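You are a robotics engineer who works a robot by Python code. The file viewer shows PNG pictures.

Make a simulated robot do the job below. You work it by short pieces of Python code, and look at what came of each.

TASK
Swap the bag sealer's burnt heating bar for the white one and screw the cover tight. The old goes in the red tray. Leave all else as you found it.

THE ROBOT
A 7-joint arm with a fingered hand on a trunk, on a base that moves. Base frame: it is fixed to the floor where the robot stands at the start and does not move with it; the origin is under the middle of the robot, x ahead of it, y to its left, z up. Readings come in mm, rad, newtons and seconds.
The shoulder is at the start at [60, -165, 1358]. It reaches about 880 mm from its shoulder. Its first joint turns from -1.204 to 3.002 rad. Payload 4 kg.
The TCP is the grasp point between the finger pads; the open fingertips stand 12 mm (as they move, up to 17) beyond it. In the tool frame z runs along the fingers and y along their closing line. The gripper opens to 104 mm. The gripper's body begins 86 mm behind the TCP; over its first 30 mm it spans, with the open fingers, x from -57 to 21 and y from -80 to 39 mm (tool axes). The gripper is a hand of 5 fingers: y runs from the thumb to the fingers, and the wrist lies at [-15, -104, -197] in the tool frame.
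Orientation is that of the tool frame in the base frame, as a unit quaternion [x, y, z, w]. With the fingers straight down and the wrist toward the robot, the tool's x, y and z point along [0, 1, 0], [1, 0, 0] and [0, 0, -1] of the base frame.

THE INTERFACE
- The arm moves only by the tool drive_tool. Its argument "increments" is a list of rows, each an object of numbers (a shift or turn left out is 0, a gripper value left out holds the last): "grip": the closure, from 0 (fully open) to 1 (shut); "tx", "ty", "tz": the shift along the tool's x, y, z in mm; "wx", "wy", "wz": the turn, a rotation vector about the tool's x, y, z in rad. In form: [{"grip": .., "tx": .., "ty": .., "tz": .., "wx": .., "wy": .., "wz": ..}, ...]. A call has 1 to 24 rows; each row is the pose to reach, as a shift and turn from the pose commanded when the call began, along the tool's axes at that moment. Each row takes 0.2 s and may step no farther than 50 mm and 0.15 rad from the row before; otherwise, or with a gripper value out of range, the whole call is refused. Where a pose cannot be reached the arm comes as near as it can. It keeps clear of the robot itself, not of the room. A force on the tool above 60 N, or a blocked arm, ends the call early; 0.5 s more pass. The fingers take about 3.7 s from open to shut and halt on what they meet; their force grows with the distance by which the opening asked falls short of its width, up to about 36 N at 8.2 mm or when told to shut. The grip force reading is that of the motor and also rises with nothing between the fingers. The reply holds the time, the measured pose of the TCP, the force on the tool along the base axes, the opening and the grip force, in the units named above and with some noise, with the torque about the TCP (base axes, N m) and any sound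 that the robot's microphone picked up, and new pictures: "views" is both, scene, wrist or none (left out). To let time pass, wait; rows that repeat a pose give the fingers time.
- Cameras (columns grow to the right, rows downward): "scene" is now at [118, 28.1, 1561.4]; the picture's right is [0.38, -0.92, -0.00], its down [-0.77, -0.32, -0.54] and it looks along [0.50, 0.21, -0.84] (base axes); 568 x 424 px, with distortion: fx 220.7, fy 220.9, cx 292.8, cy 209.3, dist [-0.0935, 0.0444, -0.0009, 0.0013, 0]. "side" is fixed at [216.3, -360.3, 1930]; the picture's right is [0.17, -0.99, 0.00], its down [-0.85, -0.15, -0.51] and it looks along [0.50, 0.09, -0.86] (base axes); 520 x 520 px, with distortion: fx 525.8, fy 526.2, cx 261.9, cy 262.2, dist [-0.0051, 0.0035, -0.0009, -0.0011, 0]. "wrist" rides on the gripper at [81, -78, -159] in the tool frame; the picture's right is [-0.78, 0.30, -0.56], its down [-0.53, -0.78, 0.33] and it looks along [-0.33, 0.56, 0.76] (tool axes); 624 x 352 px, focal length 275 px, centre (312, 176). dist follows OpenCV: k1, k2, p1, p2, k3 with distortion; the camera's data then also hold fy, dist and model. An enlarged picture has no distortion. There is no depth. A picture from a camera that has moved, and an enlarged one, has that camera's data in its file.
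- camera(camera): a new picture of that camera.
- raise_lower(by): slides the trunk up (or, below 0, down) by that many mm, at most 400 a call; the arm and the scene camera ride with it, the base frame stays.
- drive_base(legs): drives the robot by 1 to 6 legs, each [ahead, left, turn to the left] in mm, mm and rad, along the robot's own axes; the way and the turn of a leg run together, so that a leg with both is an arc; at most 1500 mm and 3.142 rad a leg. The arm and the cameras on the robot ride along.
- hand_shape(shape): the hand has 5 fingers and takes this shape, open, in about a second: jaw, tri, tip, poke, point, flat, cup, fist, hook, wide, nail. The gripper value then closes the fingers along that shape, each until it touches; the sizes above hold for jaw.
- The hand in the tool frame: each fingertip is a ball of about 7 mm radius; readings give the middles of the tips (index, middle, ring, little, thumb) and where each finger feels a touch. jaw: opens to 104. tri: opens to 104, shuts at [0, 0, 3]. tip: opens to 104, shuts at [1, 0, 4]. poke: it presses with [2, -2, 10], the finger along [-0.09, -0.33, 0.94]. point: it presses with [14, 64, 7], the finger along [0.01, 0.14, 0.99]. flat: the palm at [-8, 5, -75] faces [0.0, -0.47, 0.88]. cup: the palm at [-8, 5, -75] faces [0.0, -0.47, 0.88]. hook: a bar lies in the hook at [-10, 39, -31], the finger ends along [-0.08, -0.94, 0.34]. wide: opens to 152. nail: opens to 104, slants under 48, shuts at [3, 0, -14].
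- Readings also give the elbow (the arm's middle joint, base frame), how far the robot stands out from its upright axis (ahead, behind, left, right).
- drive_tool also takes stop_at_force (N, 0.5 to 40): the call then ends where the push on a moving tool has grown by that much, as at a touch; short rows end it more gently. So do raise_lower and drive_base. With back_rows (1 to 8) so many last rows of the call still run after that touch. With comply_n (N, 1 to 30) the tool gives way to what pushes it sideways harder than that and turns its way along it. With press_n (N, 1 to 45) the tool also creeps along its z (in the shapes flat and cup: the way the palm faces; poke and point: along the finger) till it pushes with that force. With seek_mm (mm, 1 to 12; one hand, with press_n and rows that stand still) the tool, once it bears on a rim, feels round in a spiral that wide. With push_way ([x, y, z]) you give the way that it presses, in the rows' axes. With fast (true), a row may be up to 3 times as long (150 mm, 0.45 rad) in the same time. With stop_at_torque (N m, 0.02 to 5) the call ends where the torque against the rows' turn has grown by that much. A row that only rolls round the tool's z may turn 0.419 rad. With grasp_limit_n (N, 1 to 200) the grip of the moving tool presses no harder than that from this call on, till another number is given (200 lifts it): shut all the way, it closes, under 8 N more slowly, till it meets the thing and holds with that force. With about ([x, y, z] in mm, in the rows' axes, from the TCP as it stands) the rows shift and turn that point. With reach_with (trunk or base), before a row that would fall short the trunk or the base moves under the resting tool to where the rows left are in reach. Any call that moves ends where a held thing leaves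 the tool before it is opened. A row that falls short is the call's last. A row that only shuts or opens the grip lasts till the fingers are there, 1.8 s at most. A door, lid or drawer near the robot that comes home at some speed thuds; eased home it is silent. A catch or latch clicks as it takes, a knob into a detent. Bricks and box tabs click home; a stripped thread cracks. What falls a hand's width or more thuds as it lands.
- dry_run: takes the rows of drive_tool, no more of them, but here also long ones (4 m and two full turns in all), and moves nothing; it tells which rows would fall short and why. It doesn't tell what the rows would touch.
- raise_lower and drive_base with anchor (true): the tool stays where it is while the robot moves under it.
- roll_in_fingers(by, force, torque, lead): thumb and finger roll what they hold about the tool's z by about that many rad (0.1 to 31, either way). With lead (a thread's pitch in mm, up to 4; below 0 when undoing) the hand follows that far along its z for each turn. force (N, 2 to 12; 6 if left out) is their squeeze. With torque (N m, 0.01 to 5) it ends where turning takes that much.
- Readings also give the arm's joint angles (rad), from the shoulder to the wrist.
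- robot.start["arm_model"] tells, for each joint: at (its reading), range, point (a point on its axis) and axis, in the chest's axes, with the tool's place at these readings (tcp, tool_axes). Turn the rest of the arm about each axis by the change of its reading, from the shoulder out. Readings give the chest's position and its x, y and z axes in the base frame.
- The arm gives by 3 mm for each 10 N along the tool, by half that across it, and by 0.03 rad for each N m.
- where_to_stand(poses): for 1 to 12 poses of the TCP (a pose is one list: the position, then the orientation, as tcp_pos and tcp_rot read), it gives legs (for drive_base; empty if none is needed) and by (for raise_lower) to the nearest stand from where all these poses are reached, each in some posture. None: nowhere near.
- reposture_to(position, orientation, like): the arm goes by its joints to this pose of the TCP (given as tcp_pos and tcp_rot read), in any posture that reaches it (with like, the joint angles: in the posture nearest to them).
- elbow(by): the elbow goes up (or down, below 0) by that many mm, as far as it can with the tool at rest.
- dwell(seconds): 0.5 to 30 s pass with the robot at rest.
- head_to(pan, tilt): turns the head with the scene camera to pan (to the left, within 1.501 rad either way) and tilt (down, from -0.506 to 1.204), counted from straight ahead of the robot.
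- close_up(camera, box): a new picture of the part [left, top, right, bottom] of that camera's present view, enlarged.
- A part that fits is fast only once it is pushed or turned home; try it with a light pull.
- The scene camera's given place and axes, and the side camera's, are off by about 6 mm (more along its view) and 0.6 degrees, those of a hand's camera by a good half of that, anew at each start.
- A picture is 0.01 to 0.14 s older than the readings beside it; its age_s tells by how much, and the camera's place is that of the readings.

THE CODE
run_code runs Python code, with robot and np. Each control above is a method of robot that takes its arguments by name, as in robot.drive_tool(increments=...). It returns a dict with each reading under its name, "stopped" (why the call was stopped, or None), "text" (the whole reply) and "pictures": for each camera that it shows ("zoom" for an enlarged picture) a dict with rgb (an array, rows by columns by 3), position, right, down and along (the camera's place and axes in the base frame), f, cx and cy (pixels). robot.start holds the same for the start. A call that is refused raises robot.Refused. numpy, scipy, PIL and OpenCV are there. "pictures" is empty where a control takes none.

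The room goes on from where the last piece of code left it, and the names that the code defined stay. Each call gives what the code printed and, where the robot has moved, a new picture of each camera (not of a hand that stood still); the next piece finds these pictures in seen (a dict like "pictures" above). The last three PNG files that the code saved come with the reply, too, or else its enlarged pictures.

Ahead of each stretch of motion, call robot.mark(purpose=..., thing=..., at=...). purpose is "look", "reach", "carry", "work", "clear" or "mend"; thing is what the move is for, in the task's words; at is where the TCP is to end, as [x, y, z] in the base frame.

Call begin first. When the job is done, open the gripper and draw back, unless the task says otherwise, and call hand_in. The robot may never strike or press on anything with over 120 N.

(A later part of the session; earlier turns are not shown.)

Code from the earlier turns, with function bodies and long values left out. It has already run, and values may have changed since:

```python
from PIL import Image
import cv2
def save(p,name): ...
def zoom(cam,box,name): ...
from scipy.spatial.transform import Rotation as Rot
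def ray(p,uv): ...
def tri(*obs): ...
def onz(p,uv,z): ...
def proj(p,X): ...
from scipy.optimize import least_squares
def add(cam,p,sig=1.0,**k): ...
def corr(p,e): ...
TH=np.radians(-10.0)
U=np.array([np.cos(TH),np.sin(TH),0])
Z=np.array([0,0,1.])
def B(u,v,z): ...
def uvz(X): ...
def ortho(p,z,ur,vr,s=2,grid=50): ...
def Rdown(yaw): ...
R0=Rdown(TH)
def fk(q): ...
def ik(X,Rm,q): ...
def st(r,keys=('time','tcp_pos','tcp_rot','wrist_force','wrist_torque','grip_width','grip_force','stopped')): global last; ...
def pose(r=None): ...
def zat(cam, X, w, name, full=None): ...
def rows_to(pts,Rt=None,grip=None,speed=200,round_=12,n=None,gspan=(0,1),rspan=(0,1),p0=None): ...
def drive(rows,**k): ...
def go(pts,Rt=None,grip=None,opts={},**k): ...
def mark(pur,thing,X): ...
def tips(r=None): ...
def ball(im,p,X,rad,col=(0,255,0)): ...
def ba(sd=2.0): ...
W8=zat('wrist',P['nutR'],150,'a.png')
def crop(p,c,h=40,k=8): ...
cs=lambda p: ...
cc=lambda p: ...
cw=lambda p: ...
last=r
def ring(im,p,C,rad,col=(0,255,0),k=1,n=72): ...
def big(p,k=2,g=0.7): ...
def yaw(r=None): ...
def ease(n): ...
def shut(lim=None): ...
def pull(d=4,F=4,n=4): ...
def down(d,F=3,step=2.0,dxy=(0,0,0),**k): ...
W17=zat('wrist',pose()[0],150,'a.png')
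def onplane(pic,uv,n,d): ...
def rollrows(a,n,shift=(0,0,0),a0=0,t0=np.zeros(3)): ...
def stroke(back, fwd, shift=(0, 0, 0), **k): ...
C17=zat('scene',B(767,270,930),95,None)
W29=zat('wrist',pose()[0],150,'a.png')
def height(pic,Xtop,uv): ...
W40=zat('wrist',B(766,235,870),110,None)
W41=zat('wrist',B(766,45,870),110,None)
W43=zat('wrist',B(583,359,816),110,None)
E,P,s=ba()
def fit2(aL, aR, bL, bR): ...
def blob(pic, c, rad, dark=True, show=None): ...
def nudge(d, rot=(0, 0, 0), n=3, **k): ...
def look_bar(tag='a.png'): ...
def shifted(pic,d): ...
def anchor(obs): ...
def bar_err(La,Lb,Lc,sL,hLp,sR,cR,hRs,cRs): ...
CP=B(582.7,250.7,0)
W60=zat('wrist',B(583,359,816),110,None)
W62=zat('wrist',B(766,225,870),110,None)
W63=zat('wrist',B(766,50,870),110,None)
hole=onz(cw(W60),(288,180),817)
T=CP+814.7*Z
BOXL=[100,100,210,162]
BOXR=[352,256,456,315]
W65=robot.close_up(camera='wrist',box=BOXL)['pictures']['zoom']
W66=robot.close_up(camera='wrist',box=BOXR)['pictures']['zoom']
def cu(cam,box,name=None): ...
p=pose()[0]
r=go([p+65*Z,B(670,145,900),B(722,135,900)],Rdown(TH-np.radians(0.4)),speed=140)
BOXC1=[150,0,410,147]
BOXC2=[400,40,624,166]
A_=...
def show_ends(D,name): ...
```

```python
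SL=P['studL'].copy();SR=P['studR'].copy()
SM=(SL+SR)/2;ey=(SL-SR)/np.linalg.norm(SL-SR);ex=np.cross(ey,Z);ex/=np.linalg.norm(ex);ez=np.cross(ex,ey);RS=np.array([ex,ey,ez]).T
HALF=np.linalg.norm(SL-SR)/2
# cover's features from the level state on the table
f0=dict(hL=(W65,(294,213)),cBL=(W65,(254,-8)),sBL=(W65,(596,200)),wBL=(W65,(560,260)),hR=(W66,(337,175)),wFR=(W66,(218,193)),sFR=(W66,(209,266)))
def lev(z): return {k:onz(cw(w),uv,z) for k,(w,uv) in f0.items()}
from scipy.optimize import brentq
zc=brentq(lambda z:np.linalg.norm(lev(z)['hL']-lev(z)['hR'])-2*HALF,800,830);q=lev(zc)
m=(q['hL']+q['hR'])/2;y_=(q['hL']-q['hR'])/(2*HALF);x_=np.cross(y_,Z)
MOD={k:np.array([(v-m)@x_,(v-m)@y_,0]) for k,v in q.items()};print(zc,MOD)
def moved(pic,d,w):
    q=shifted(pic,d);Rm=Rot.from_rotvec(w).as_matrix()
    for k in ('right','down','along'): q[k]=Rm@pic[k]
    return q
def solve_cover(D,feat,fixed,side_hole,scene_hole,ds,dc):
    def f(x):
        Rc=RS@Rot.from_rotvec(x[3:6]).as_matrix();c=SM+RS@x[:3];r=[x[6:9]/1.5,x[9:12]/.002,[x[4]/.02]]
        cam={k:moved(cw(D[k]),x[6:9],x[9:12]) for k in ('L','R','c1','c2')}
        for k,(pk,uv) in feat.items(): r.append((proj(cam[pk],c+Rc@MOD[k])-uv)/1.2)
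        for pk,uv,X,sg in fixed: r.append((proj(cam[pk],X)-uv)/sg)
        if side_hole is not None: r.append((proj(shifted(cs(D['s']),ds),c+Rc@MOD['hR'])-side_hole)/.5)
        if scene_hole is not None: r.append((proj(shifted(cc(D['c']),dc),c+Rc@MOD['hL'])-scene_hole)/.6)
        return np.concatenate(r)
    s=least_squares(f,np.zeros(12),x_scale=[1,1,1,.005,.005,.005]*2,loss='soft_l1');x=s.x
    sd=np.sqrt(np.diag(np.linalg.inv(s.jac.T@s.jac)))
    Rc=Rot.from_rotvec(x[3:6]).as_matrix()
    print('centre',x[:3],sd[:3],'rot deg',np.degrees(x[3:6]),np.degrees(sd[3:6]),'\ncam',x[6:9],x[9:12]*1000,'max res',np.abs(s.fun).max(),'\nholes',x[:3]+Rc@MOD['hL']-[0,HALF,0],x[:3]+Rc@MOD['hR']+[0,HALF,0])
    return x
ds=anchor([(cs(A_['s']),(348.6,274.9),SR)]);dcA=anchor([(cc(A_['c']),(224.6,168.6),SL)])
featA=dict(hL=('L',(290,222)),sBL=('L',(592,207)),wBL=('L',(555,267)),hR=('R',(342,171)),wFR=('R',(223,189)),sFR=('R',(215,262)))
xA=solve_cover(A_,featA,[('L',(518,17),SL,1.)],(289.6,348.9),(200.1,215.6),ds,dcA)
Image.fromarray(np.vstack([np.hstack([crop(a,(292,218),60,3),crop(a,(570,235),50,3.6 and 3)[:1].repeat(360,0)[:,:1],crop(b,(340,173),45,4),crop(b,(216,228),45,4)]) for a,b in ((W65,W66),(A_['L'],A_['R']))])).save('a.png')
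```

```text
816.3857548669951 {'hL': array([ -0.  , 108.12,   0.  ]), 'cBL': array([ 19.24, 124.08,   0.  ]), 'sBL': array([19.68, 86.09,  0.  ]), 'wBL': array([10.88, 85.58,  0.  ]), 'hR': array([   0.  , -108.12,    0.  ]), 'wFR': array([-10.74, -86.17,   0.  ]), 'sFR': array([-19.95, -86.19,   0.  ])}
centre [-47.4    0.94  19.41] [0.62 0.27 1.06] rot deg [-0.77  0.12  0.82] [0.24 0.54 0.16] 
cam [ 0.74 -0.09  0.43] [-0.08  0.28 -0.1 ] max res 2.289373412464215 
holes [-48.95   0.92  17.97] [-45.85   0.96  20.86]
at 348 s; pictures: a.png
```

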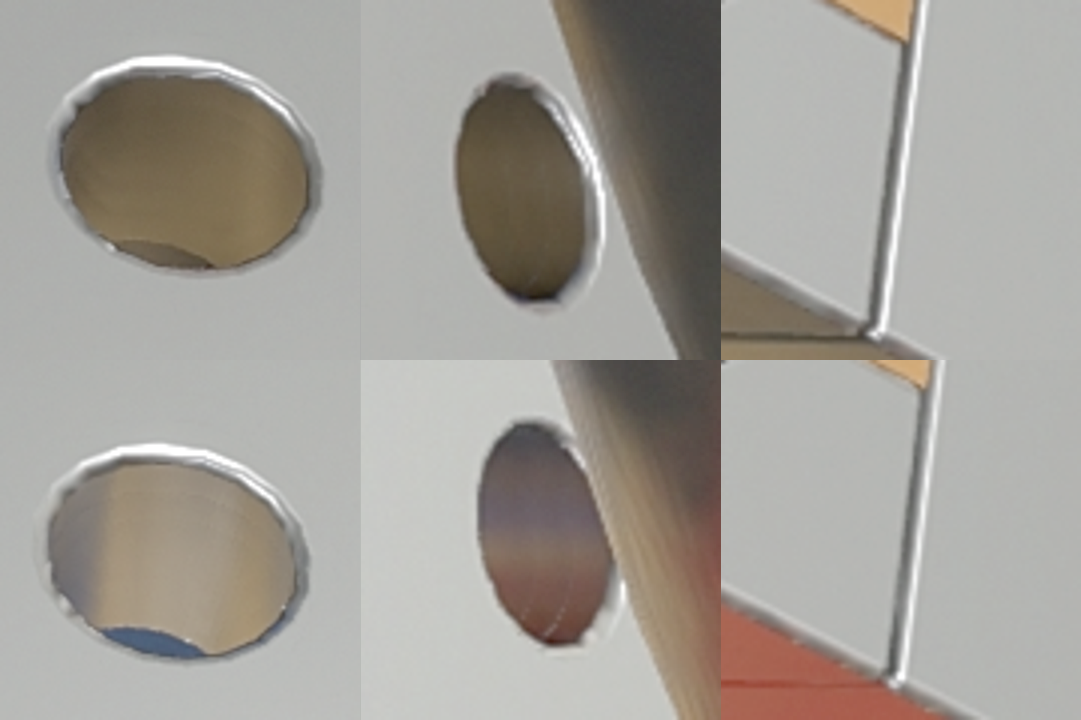

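```python
d=uvz(RS@np.array([47.4,-0.94,-3.5]))
r=nudge(d,np.radians([0.7,0,-0.82]),n=6)
print(np.degrees(yaw()-TH),pose()[1][:,2]*1000)
def grab():
    return dict(L=cu('wrist',BOXL),R=cu('wrist',BOXR),c1=cu('wrist',BOXC1),c2=cu('wrist',BOXC2),s=zat('side',B(766,66,870),87,None),c=zat('scene',B(766,206,870),95,None))
B_=grab();show_ends(B_,'b.png')
Image.fromarray(np.vstack([np.hstack([B_[k]['rgb'][:350,:620] for k in ks]) for ks in (('L','R'),('c1','c2'))])).save('a.png')
```

```text
time=349.4 | tcp_pos=[780.1, 0.1, 897.5] | tcp_rot=[0.773, 0.634, 0.008, -0.002] | wrist_force=[0.0, 0.8, -1.4] | wrist_torque=[0.0, 0.02, -0.05] | grip_width=34.1 | grip_force=17.6 | stopped=None | uvz [768.23 135.56 897.5 ]
-1.28710011024622 [   9.84   13.24 -999.86]
at 349 s; pictures: scene, wrist, side, b.png, a.png
```

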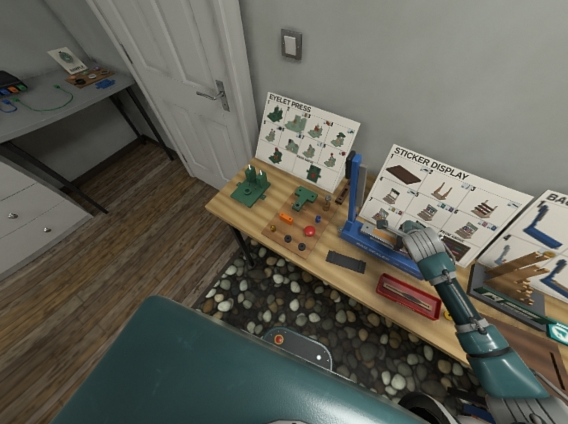

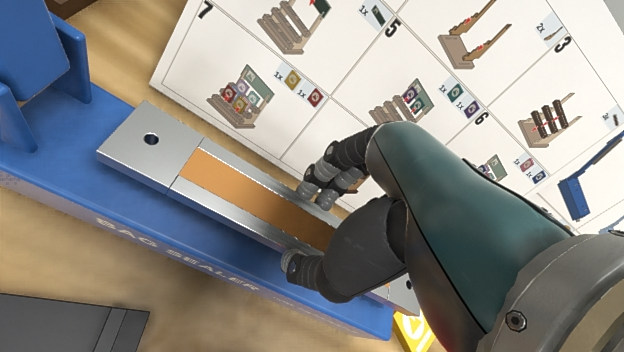

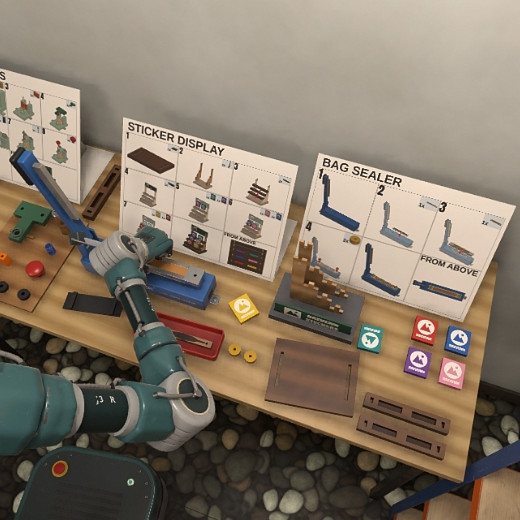

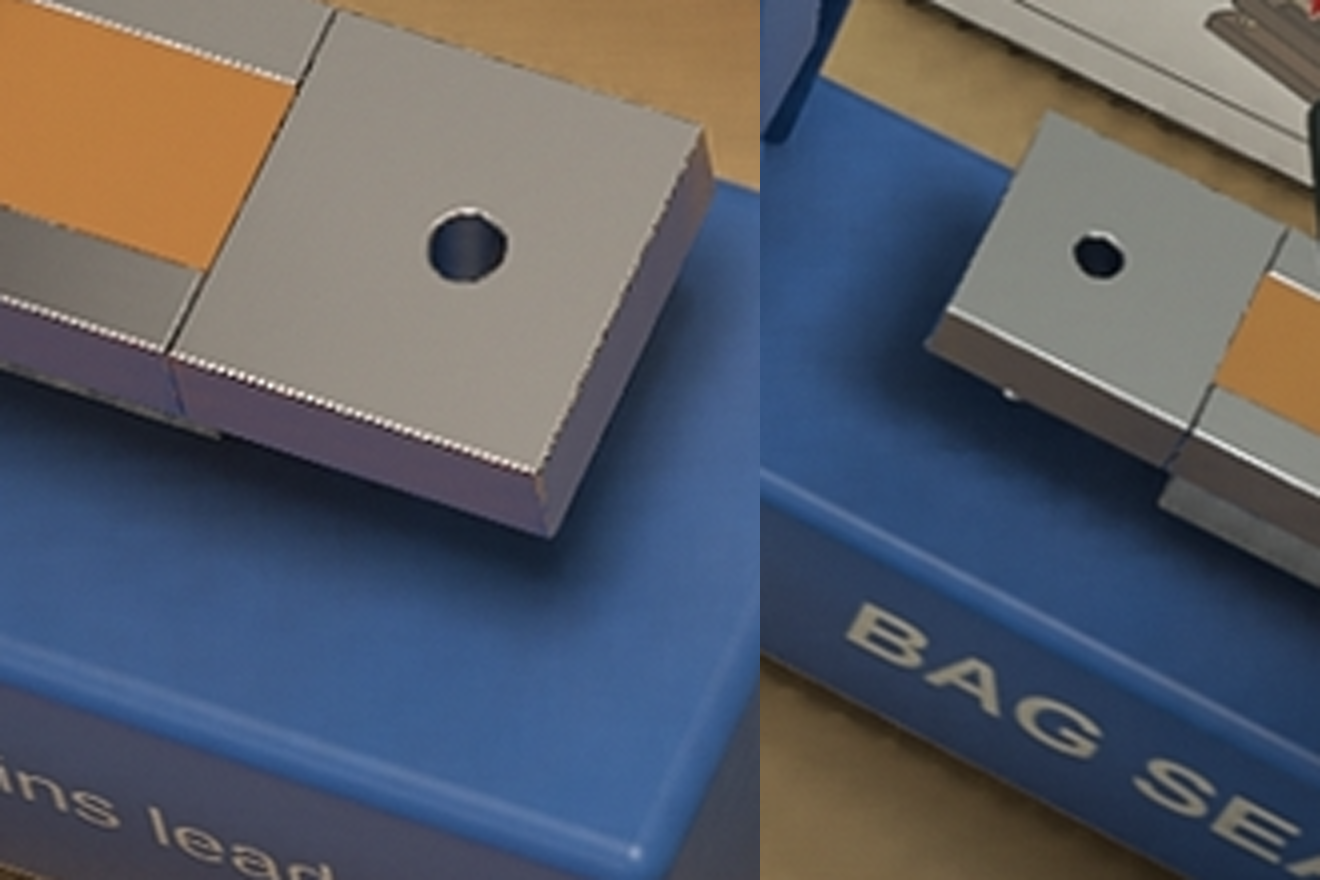

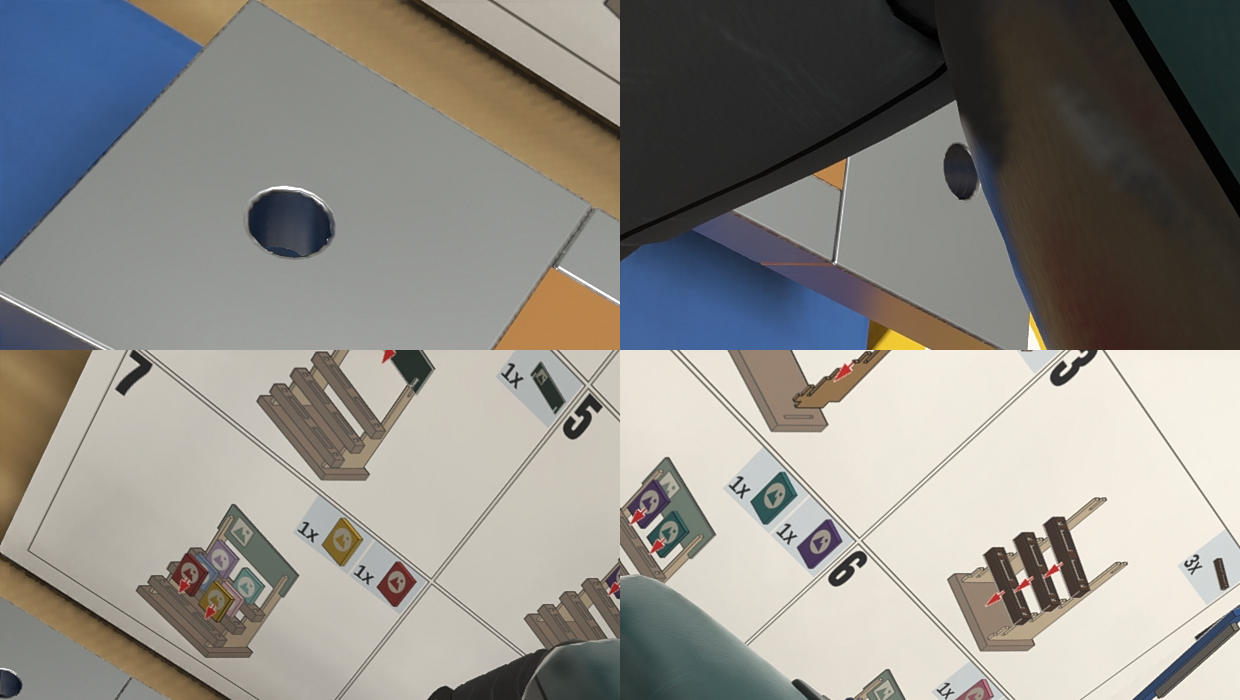

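```python
cp=np.array([P[k] for k in ('cardBL','cardBR','cardTL','cardTR')]);cn=np.linalg.svd(cp-cp.mean(0))[2][2];cd=cn@cp.mean(0)
sift=cv2.SIFT_create()
def card_pts(D):
    out=[]
    for k in ('c1','c2'):
        a=moved(cw(A_[k]),xA[6:9],xA[9:12]);b=cw(D[k])
        src=np.array([(50,50),(550,50),(550,300),(50,300)],'f4');H=cv2.getPerspectiveTransform(src,np.array([proj(b,onplane(a,u_,cn,cd)) for u_ in src],'f4'))
        ga=cv2.warpPerspective(cv2.cvtColor(a['rgb'],cv2.COLOR_RGB2GRAY),H,(624,352),flags=cv2.INTER_CUBIC)
        k1,d1=sift.detectAndCompute(ga,None);k2,d2=sift.detectAndCompute(cv2.cvtColor(b['rgb'],cv2.COLOR_RGB2GRAY),None)
        ms=[m for m,n in cv2.BFMatcher().knnMatch(d1,d2,k=2) if m.distance<.7*n.distance]
        p1=np.array([k1[m.queryIdx].pt for m in ms],'f4');p2=np.array([k2[m.trainIdx].pt for m in ms],'f4')
        _,inl=cv2.findHomography(p1,p2,cv2.RANSAC,0.7);inl=inl.ravel()>0
        p0=cv2.perspectiveTransform(p1[inl][None],np.linalg.inv(H))[0];print(k,inl.sum(),(p2-p1)[inl].mean(0))
        out+=[(k,uv,onplane(a,u0,cn,cd),0.3*np.sqrt(inl.sum()/4)) for u0,uv in zip(p0,p2[inl])]
    return out
dcB=anchor([(cc(B_['c']),(224.8,168.6),SL)])
xB=solve_cover(B_,featA,card_pts(B_),(346.6,250.9),(234.4,153.4),ds,dcB)
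_=solve_cover(B_,featA,[],(346.6,250.9),(234.4,153.4),ds,dcB)
```

```text
c1 175 [ 0.85 -1.15]
c2 206 [ 0.48 -0.4 ]
centre [ 1.24 -0.57 16.83] [0.22 0.13 0.47] rot deg [0.02 0.3  0.18] [0.23 0.54 0.12] 
cam [-0.52 -0.33  0.82] [0.99 2.96 1.97] max res 2.1648862113367784 
holes [ 0.89 -0.57 16.88] [ 1.58 -0.57 16.79]
centre [ 1.66 -0.49 16.52] [0.57 0.28 0.91] rot deg [ 0.01  0.09 -0.04] [0.3  0.54 0.2 ] 
cam [-0.26 -0.04  0.32] [ 0.74 -0.11 -1.86] max res 0.9319556660470568 
holes [ 1.73 -0.49 16.55] [ 1.59 -0.49 16.5 ]
at 349 s; pictures: none, as the robot has not moved
```

```python
mark('carry','cover',pose()[0]+B(-1.3,0.5,-28.5))
r=down(33,F=4,step=2.2,dxy=B(-1.3,0.55,0));print(r['fingertips'],r.get('touch'))
D_=grab();show_ends(D_,'b.png')
Image.fromarray(np.hstack([D_[k]['rgb'][:350,:620] for k in ('L','R')])).save('a.png')
```

```text
time=352.8 | tcp_pos=[778.9, -1.8, 869.8] | tcp_rot=[0.773, 0.634, 0.008, -0.001] | wrist_force=[0.4, 1.1, -0.1] | wrist_torque=[0.0, -0.01, 0.05] | grip_width=32.2 | grip_force=18.6 | stopped=stopped in row 14: the force on the tool changed by as much as was asked; the commanded pose now lies on the row's line, as far along as the tool got | uvz [767.38 133.48 869.8 ]
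[[7.9, 23.3, 4.0], [-8.6, 23.7, 4.3], [-24.8, -3.4, -64.7], [-36.0, -5.3, -71.4], [-0.8, -25.6, 2.8]] [[8.1, 19.7, 4.8], [-8.0, 20.4, 4.5], None, None, [0.7, -21.1, 2.8]]
at 353 s; pictures: scene, wrist, side, b.png, a.png
```

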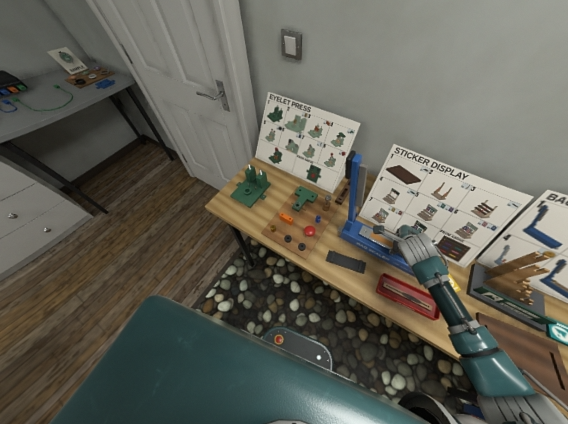

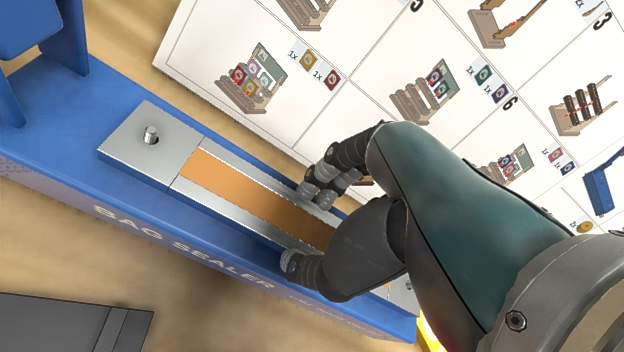

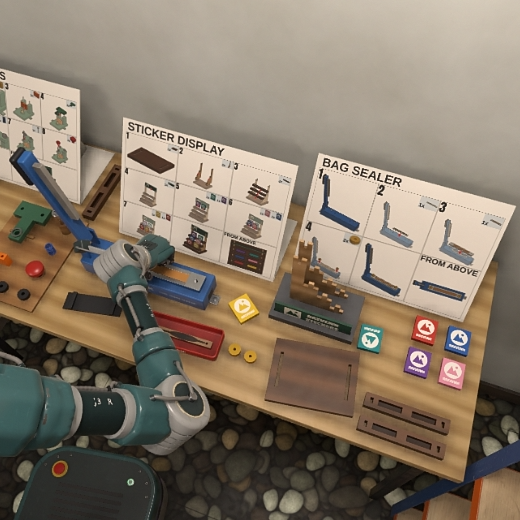

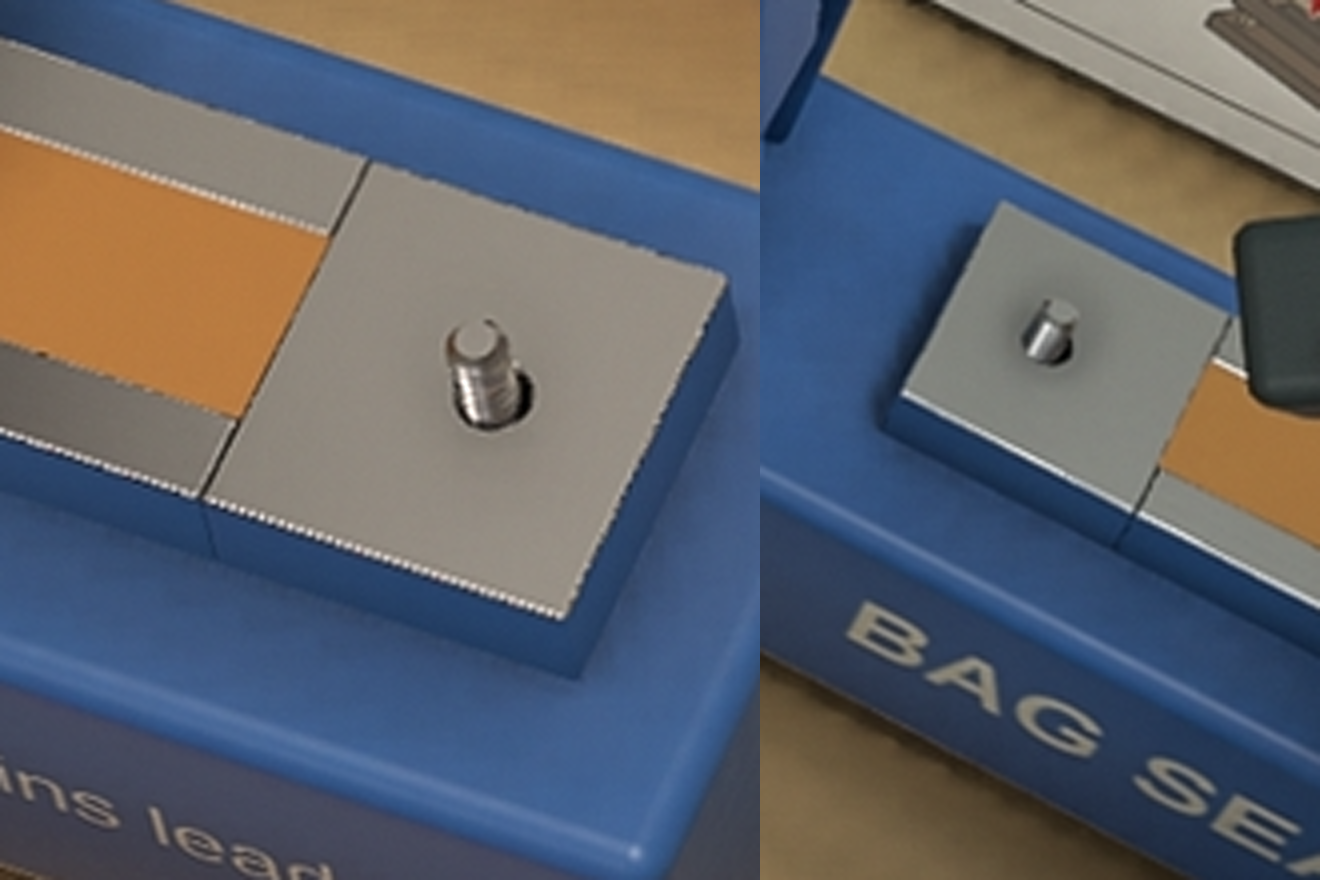

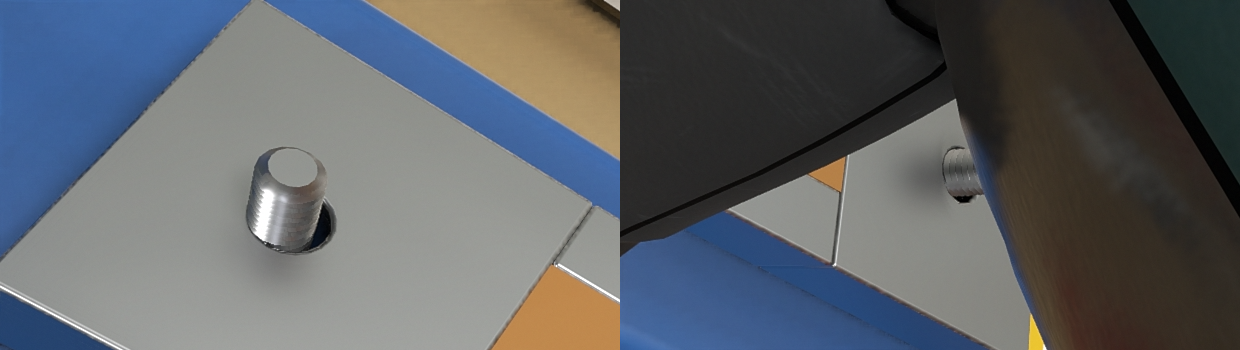

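```python
mark('clear','cover',pose()[0]+40*Z)
r=drive([{'grip':0.53}])
nl=onz(cw(W29),(315,181.5),819);nr=onz(cw(W17),(322.5,181.5),819);print(uvz(nl),uvz(nr))
S25=zat('side',B(660,-122,818),87,'b.png');C26=zat('scene',B(660,-122,818),95,'c.png')
T=nl.copy();T[2]=838
mark('reach','left cover nut',T-22*Z)
p=pose()[0]
r=go([p+42*Z,B(680,-70,895),T+30*Z,T],R0,grip=0.64,gspan=(0.25,0.8),speed=200)
print(r['fingertips'],pose()[1][:,2]*1000)
W67=zat('wrist',nl,150,'a.png');print(proj(cw(W67),nl))
```

```text
time=354.3 | tcp_pos=[778.2, -0.0, 869.7] | tcp_rot=[0.773, 0.634, 0.008, -0.001] | wrist_force=[-0.8, 0.2, 0.5] | wrist_torque=[0.01, 0.02, -0.01] | grip_width=48.1 | grip_force=0.0 | stopped=None | uvz [766.38 135.13 869.7 ]
[ 660.32 -105.24  819.  ] [ 657.67 -144.83  819.  ]
time=357.4 | tcp_pos=[631.3, -218.8, 839.0] | tcp_rot=[0.765, 0.644, 0.0, 0.0] | wrist_force=[-0.5, 0.7, -0.8] | wrist_torque=[0.03, 0.0, 0.0] | grip_width=38.0 | grip_force=0.1 | stopped=None | uvz [ 659.7  -105.85  839.  ]
[[7.7, 26.8, 4.1], [-9.2, 26.4, 4.0], [-24.9, -7.1, -54.9], [-37.2, -8.6, -61.7], [0.1, -27.3, 3.6]] [    0.     0. -1000.]
[310.93 175.69]
at 357 s; pictures: scene, wrist, side, b.png, c.png, a.png
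```

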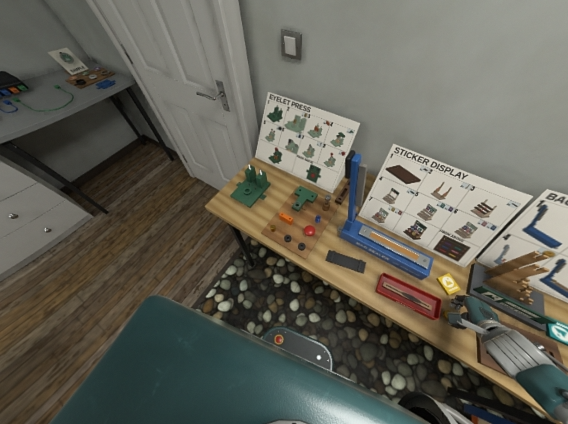

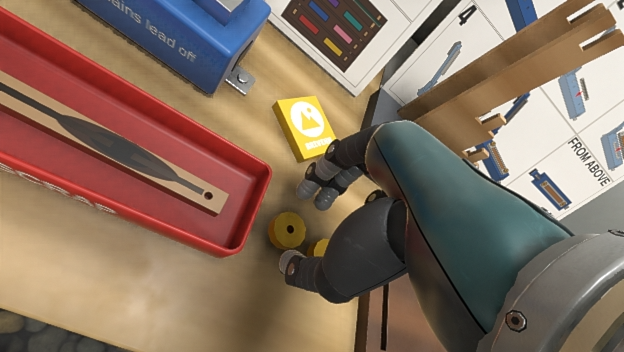

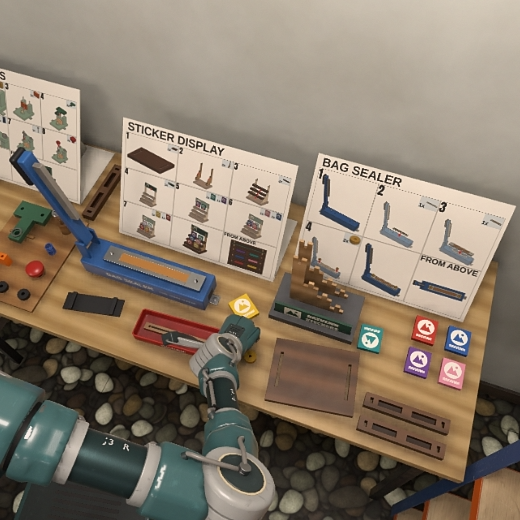

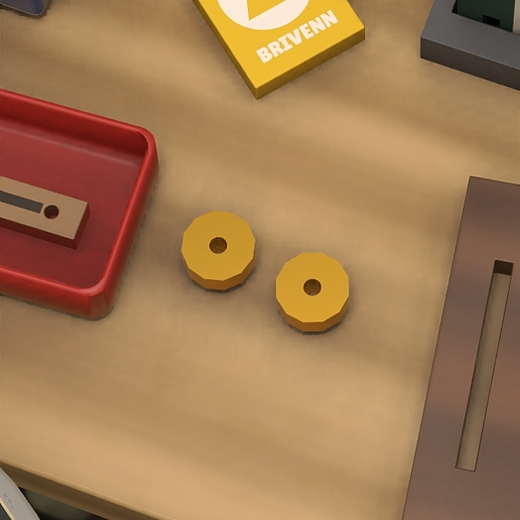

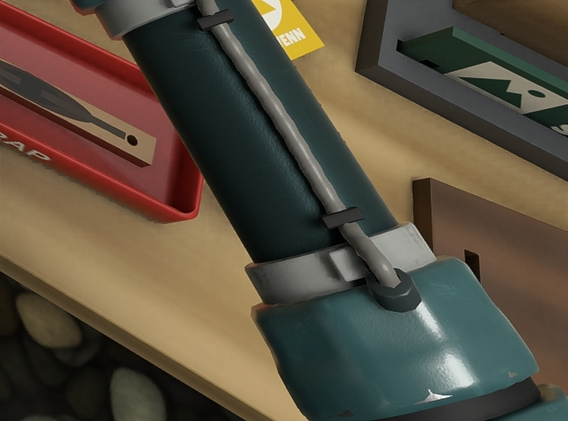

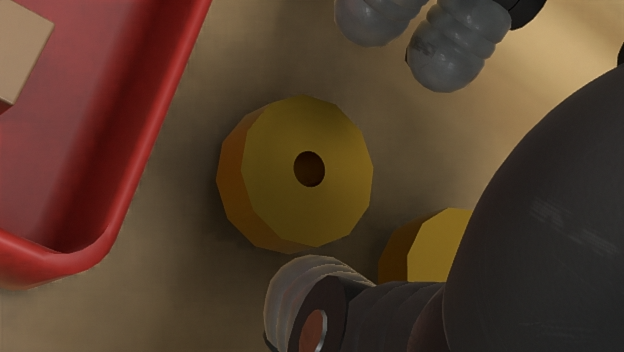

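```python
def rel(pic,uv,z): return onz(cw(pic),uv,z)-pic['position']
REF=rel(W29,(315,181.5),819);print(uvz(REF),uvz(rel(W17,(322.5,181.5),819)),uvz(rel(W8,(317,179.5),886)))
d=uvz(rel(W67,(309.5,169),819)-REF)+[-1,0,-2.5];print(d)
r=nudge(d,n=6,stop_at_force=4);print(r.get('touch'))
BOXN=[240,190,370,263]
N1=cu('wrist',BOXN)
r=drive([{'grip':1.0}],grasp_limit_n=10);print(r['fingertips'],r.get('touch'))
N2=cu('wrist',BOXN);n_grip=last
Image.fromarray(np.vstack([big(N1,1),big(N2,1)])).save('a.png')
```

```text
[  78.13  -82.49 -155.8 ] [  76.64  -81.46 -154.3 ] [  75.26  -81.39 -154.5 ]
[  0.35   2.12 -24.  ]
time=359.2 | tcp_pos=[633.8, -218.0, 815.5] | tcp_rot=[0.765, 0.644, 0.0, 0.0] | wrist_force=[1.0, 1.1, 0.4] | wrist_torque=[0.0, 0.0, -0.02] | grip_width=38.0 | grip_force=0.0 | stopped=None | uvz [ 662.03 -104.63  815.5 ]
None
time=360.9 | tcp_pos=[633.9, -217.9, 815.6] | tcp_rot=[0.765, 0.644, 0.0, 0.0] | wrist_force=[-0.1, 0.4, 0.8] | wrist_torque=[0.02, 0.01, 0.02] | grip_width=19.5 | grip_force=7.4 | stopped=None | uvz [ 662.11 -104.51  815.6 ]
[[8.7, 15.8, 4.2], [-7.6, 16.4, 3.8], [-25.0, -6.9, -60.7], [-36.5, -7.9, -66.5], [0.6, -19.2, 3.5]] [[5.8, 12.2, 3.9], [-4.2, 12.7, 4.0], None, None, [1.5, -14.8, 3.2]]
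at 361 s; pictures: scene, wrist, side, a.png
```

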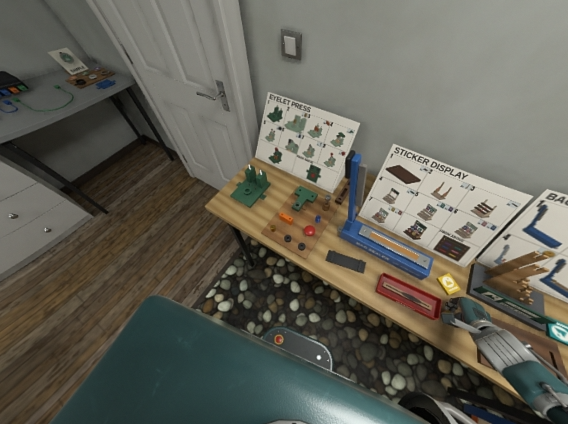

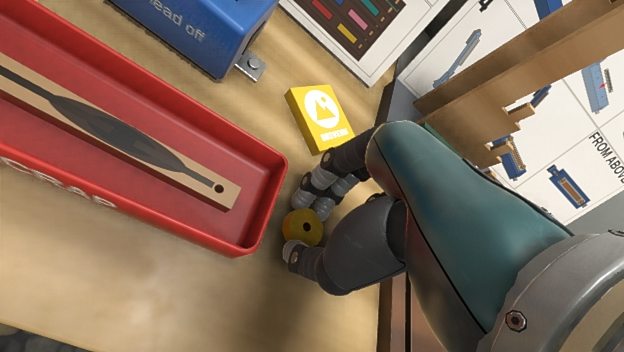

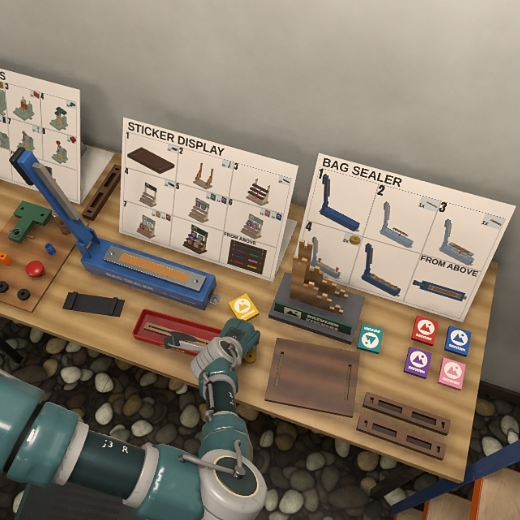

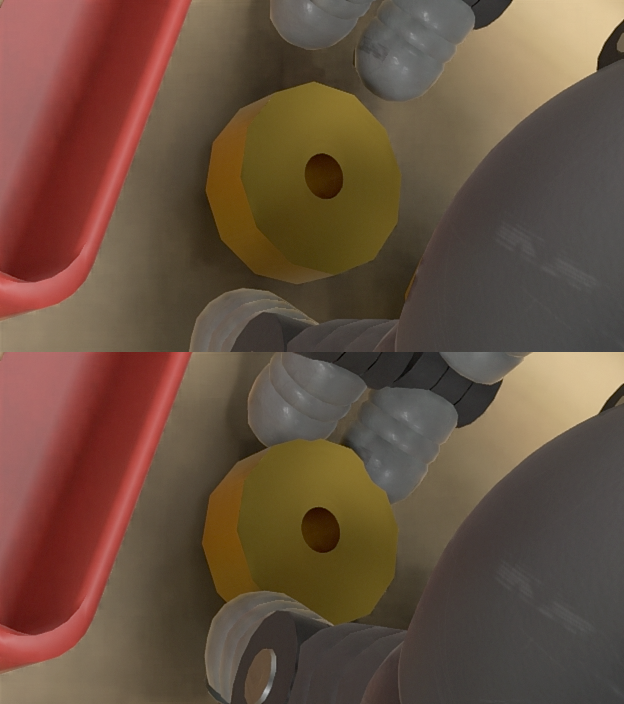

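```python
Cref=zat('scene',B(767,250,900),95,None)
PSI=np.radians(85);Rn=Rdown(TH+PSI)
NOFF=np.array([0.8,-0.9,0])
T=B(766.6,244,0)-Rn@NOFF
mark('carry','left cover nut',T+887*Z)
p=pose()[0]
r=go([p+60*Z,B(690,0,915),B(755,200,920),T+913*Z,T+902*Z],Rn,rspan=(0.12,0.85),speed=170,round_=8,n=24)
print(r['fingertips'],np.degrees(yaw()-TH),pose()[1][:,2]*1000,r['joint angles'])
BOXW=[225,178,385,268]
def look_nut(c=B(767,250,900),cam='scene'):
    a=cu('wrist',BOXW);b=zat(cam,c,95 if cam=='scene' else 87,None)
    Image.fromarray(big(a,2,.8)).save('a.png');return a,b
Na,Nb=look_nut()
c0=proj(cc(Cref),SL);print(c0)
Image.fromarray(np.hstack([crop(Cref,c0,60,5),crop(Nb,c0,60,5)])).save('b.png')
```

```text
time=366.1 | tcp_pos=[798.8, 107.7, 900.4] | tcp_rot=[0.135, 0.991, -0.003, -0.001] | wrist_force=[-0.1, -0.3, -0.5] | wrist_torque=[0.02, -0.02, -0.02] | grip_width=20.0 | grip_force=7.0 | stopped=None | uvz [767.96 244.77 900.4 ]
[[8.7, 15.8, 4.2], [-7.6, 16.4, 3.8], [-25.6, -3.9, -65.0], [-36.7, -6.4, -69.5], [0.6, -19.2, 3.5]] 84.48535700614688 [  -2.79   -5.67 -999.98] [0.717, 0.607, -0.981, 1.372, 1.389, -0.997, -0.871]
[278.01 224.34]
at 366 s; pictures: scene, wrist, side, a.png, b.png
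```

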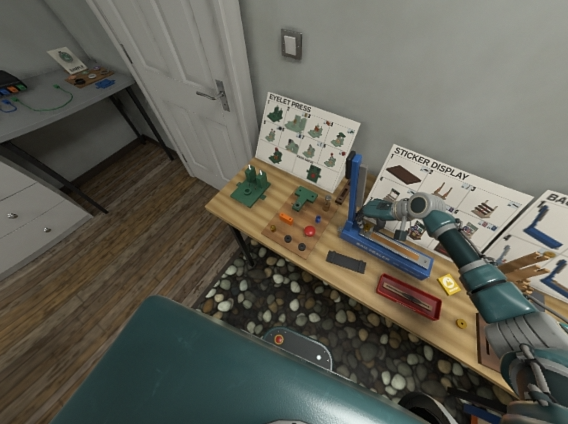

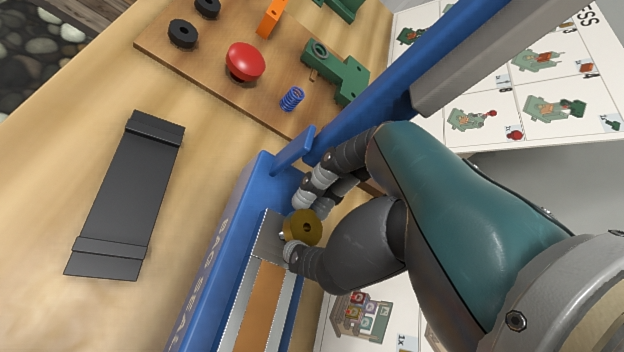

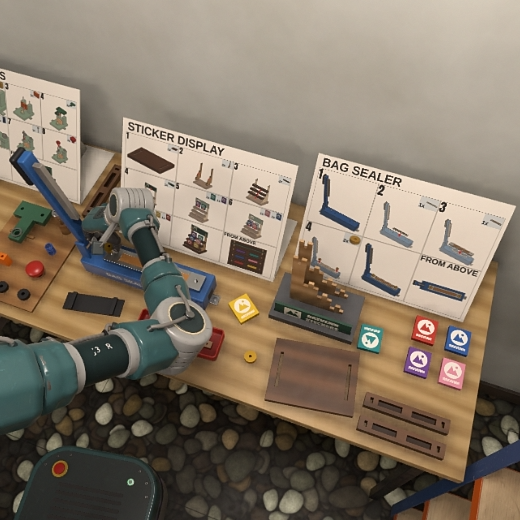

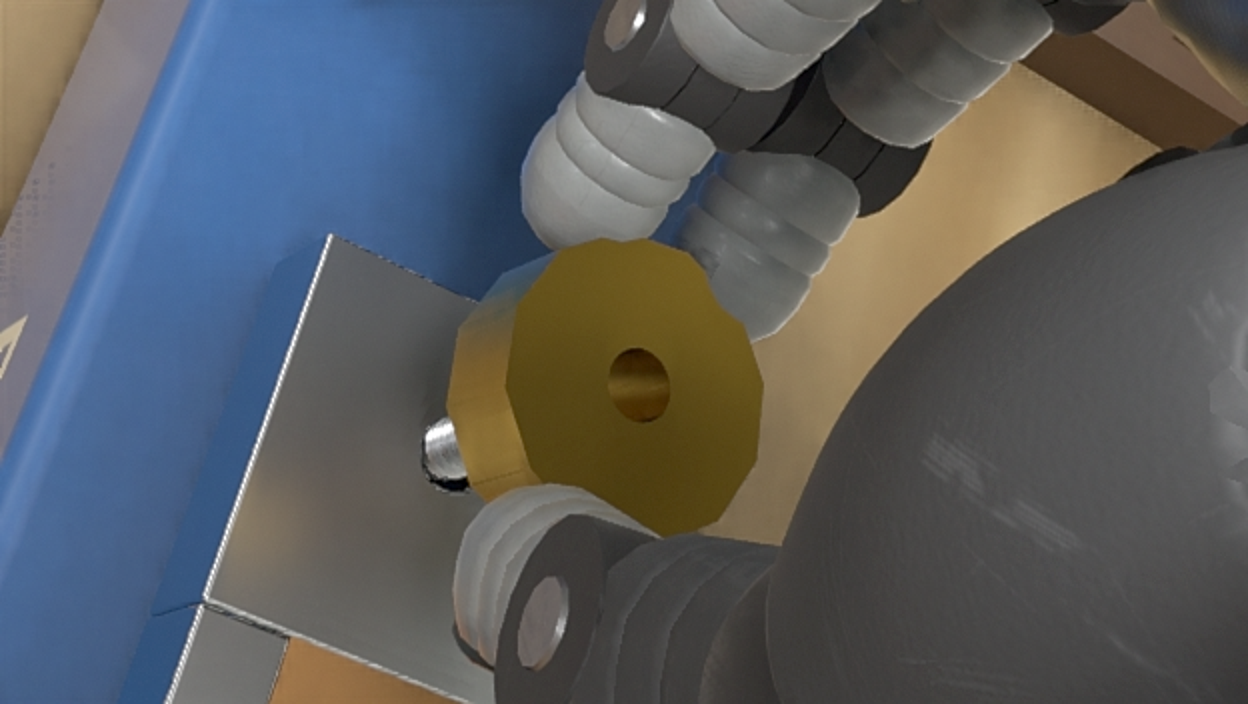

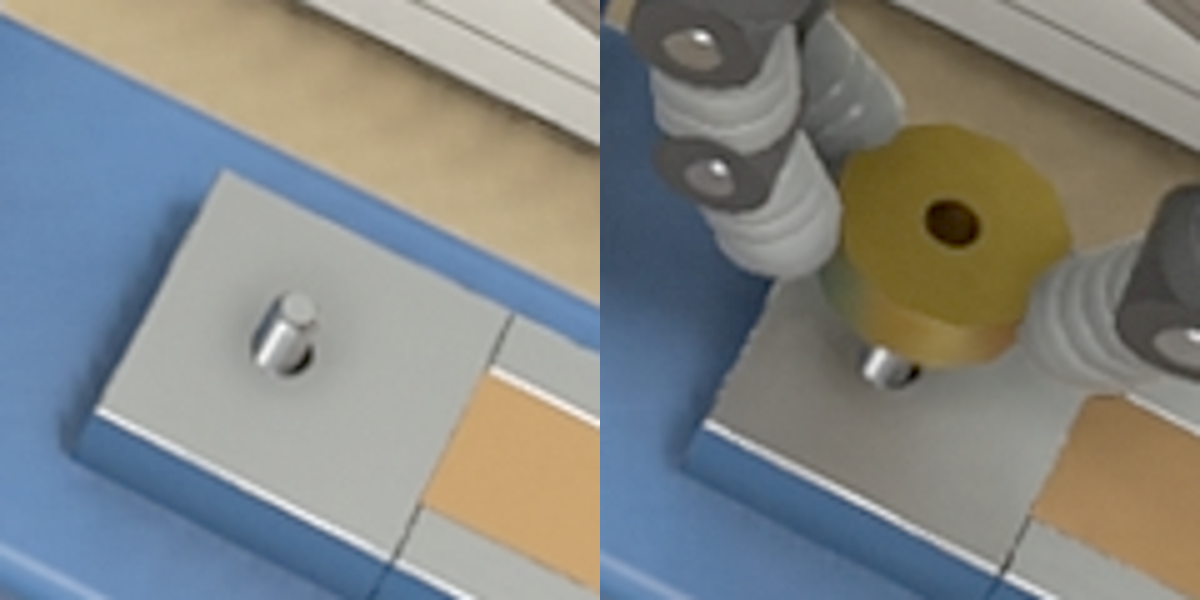

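```python
RNG=np.linalg.norm(onz(cw(N2),(320.5,530-352),819)-cw(N2)['position'])
# range from the nut's own size, against the nut on its stud
def nut_r(pic,c,vs,z): return np.mean([np.linalg.norm(onz(pic,v,z)-onz(pic,c,z)) for v in vs])
print(RNG,nut_r(cw(N1),(323.5,176),[(313,82),(355,93),(388,129),(402,179),(397,230),(372,265),(332,274),(290,258),(256,221),(241,171),(247,124),(275,92)],819))
zc_=SL[2]-11.5
cFL=onz(cw(D_['L']),(293,219),zc_)-onz(cw(D_['L']),(292,167),SL[2])+SL;print('hole-stud',uvz(cFL-SL))
cov_hole=cFL.copy();cFL=cov_hole+RS@[-19.8,16,0];sFL=cov_hole+RS@[-19.8,-22,0]
a=cw(Na);print('anchor',anchor([(a,(165.3,116.8),cFL),(a,(102.3,299.8),sFL),(a,(223.3,224.3),SL-11.5*Z)]))
o,d=ray(a,(319.3,192.3));X=o+d*RNG
for uv,Q in (((165.3,116.8),cFL),((102.3,299.8),sFL),((223.3,224.3),SL-11.5*Z)): print(uvz(X-(onz(a,uv,Q[2])-Q)-SL))
org=np.floor(c0)-60
for h in (19,21,23): print('scene',uvz(onz(cc(Nb),org+np.array([351,223])/5,SL[2]+h)-onz(cc(Nb),org+np.array([303,319])/5,SL[2])))
```

```text
192.2955431447764 13.92495386741569
hole-stud [  1.05  -0.67 -11.5 ]
anchor [ 1.06 -0.14  1.04]
[ 1.24  0.07 22.39]
[ 1.1  -0.25 22.39]
[ 1.1   0.17 22.39]
scene [ 2.87  0.57 19.  ]
scene [ 1.54  0.63 21.  ]
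scene [ 0.22  0.69 23.  ]
at 366 s; pictures: none, as the robot has not moved
```

```python
r=down(19,F=3,step=1.9,dxy=B(-1.1,-0.3,0));print(r['fingertips'],r.get('touch'))
Na,Nb=look_nut()
Image.fromarray(np.hstack([crop(Nb,c0,60,5),crop(C17,proj(cc(C17),SL),60,5)])).save('b.png')
```

```text
time=368.5 | tcp_pos=[797.7, 107.9, 887.5] | tcp_rot=[0.13, 0.992, -0.001, -0.002] | wrist_force=[-0.8, -1.8, 0.8] | wrist_torque=[0.01, 0.04, 0.03] | grip_width=19.9 | grip_force=7.1 | stopped=stopped in row 9: the force on the tool changed by as much as was asked; the commanded pose now lies on the row's line, as far along as the tool got | uvz [766.84 244.78 887.5 ]
[[8.7, 15.8, 4.2], [-8.7, 16.4, 3.8], [-25.6, -3.9, -65.0], [-36.7, -6.4, -69.5], [1.4, -19.4, 3.1]] [[5.7, 10.9, 3.6], [-6.0, 11.6, 4.2], None, None, [0.4, -14.0, 3.3]]
at 368 s; pictures: scene, wrist, side, a.png, b.png
```

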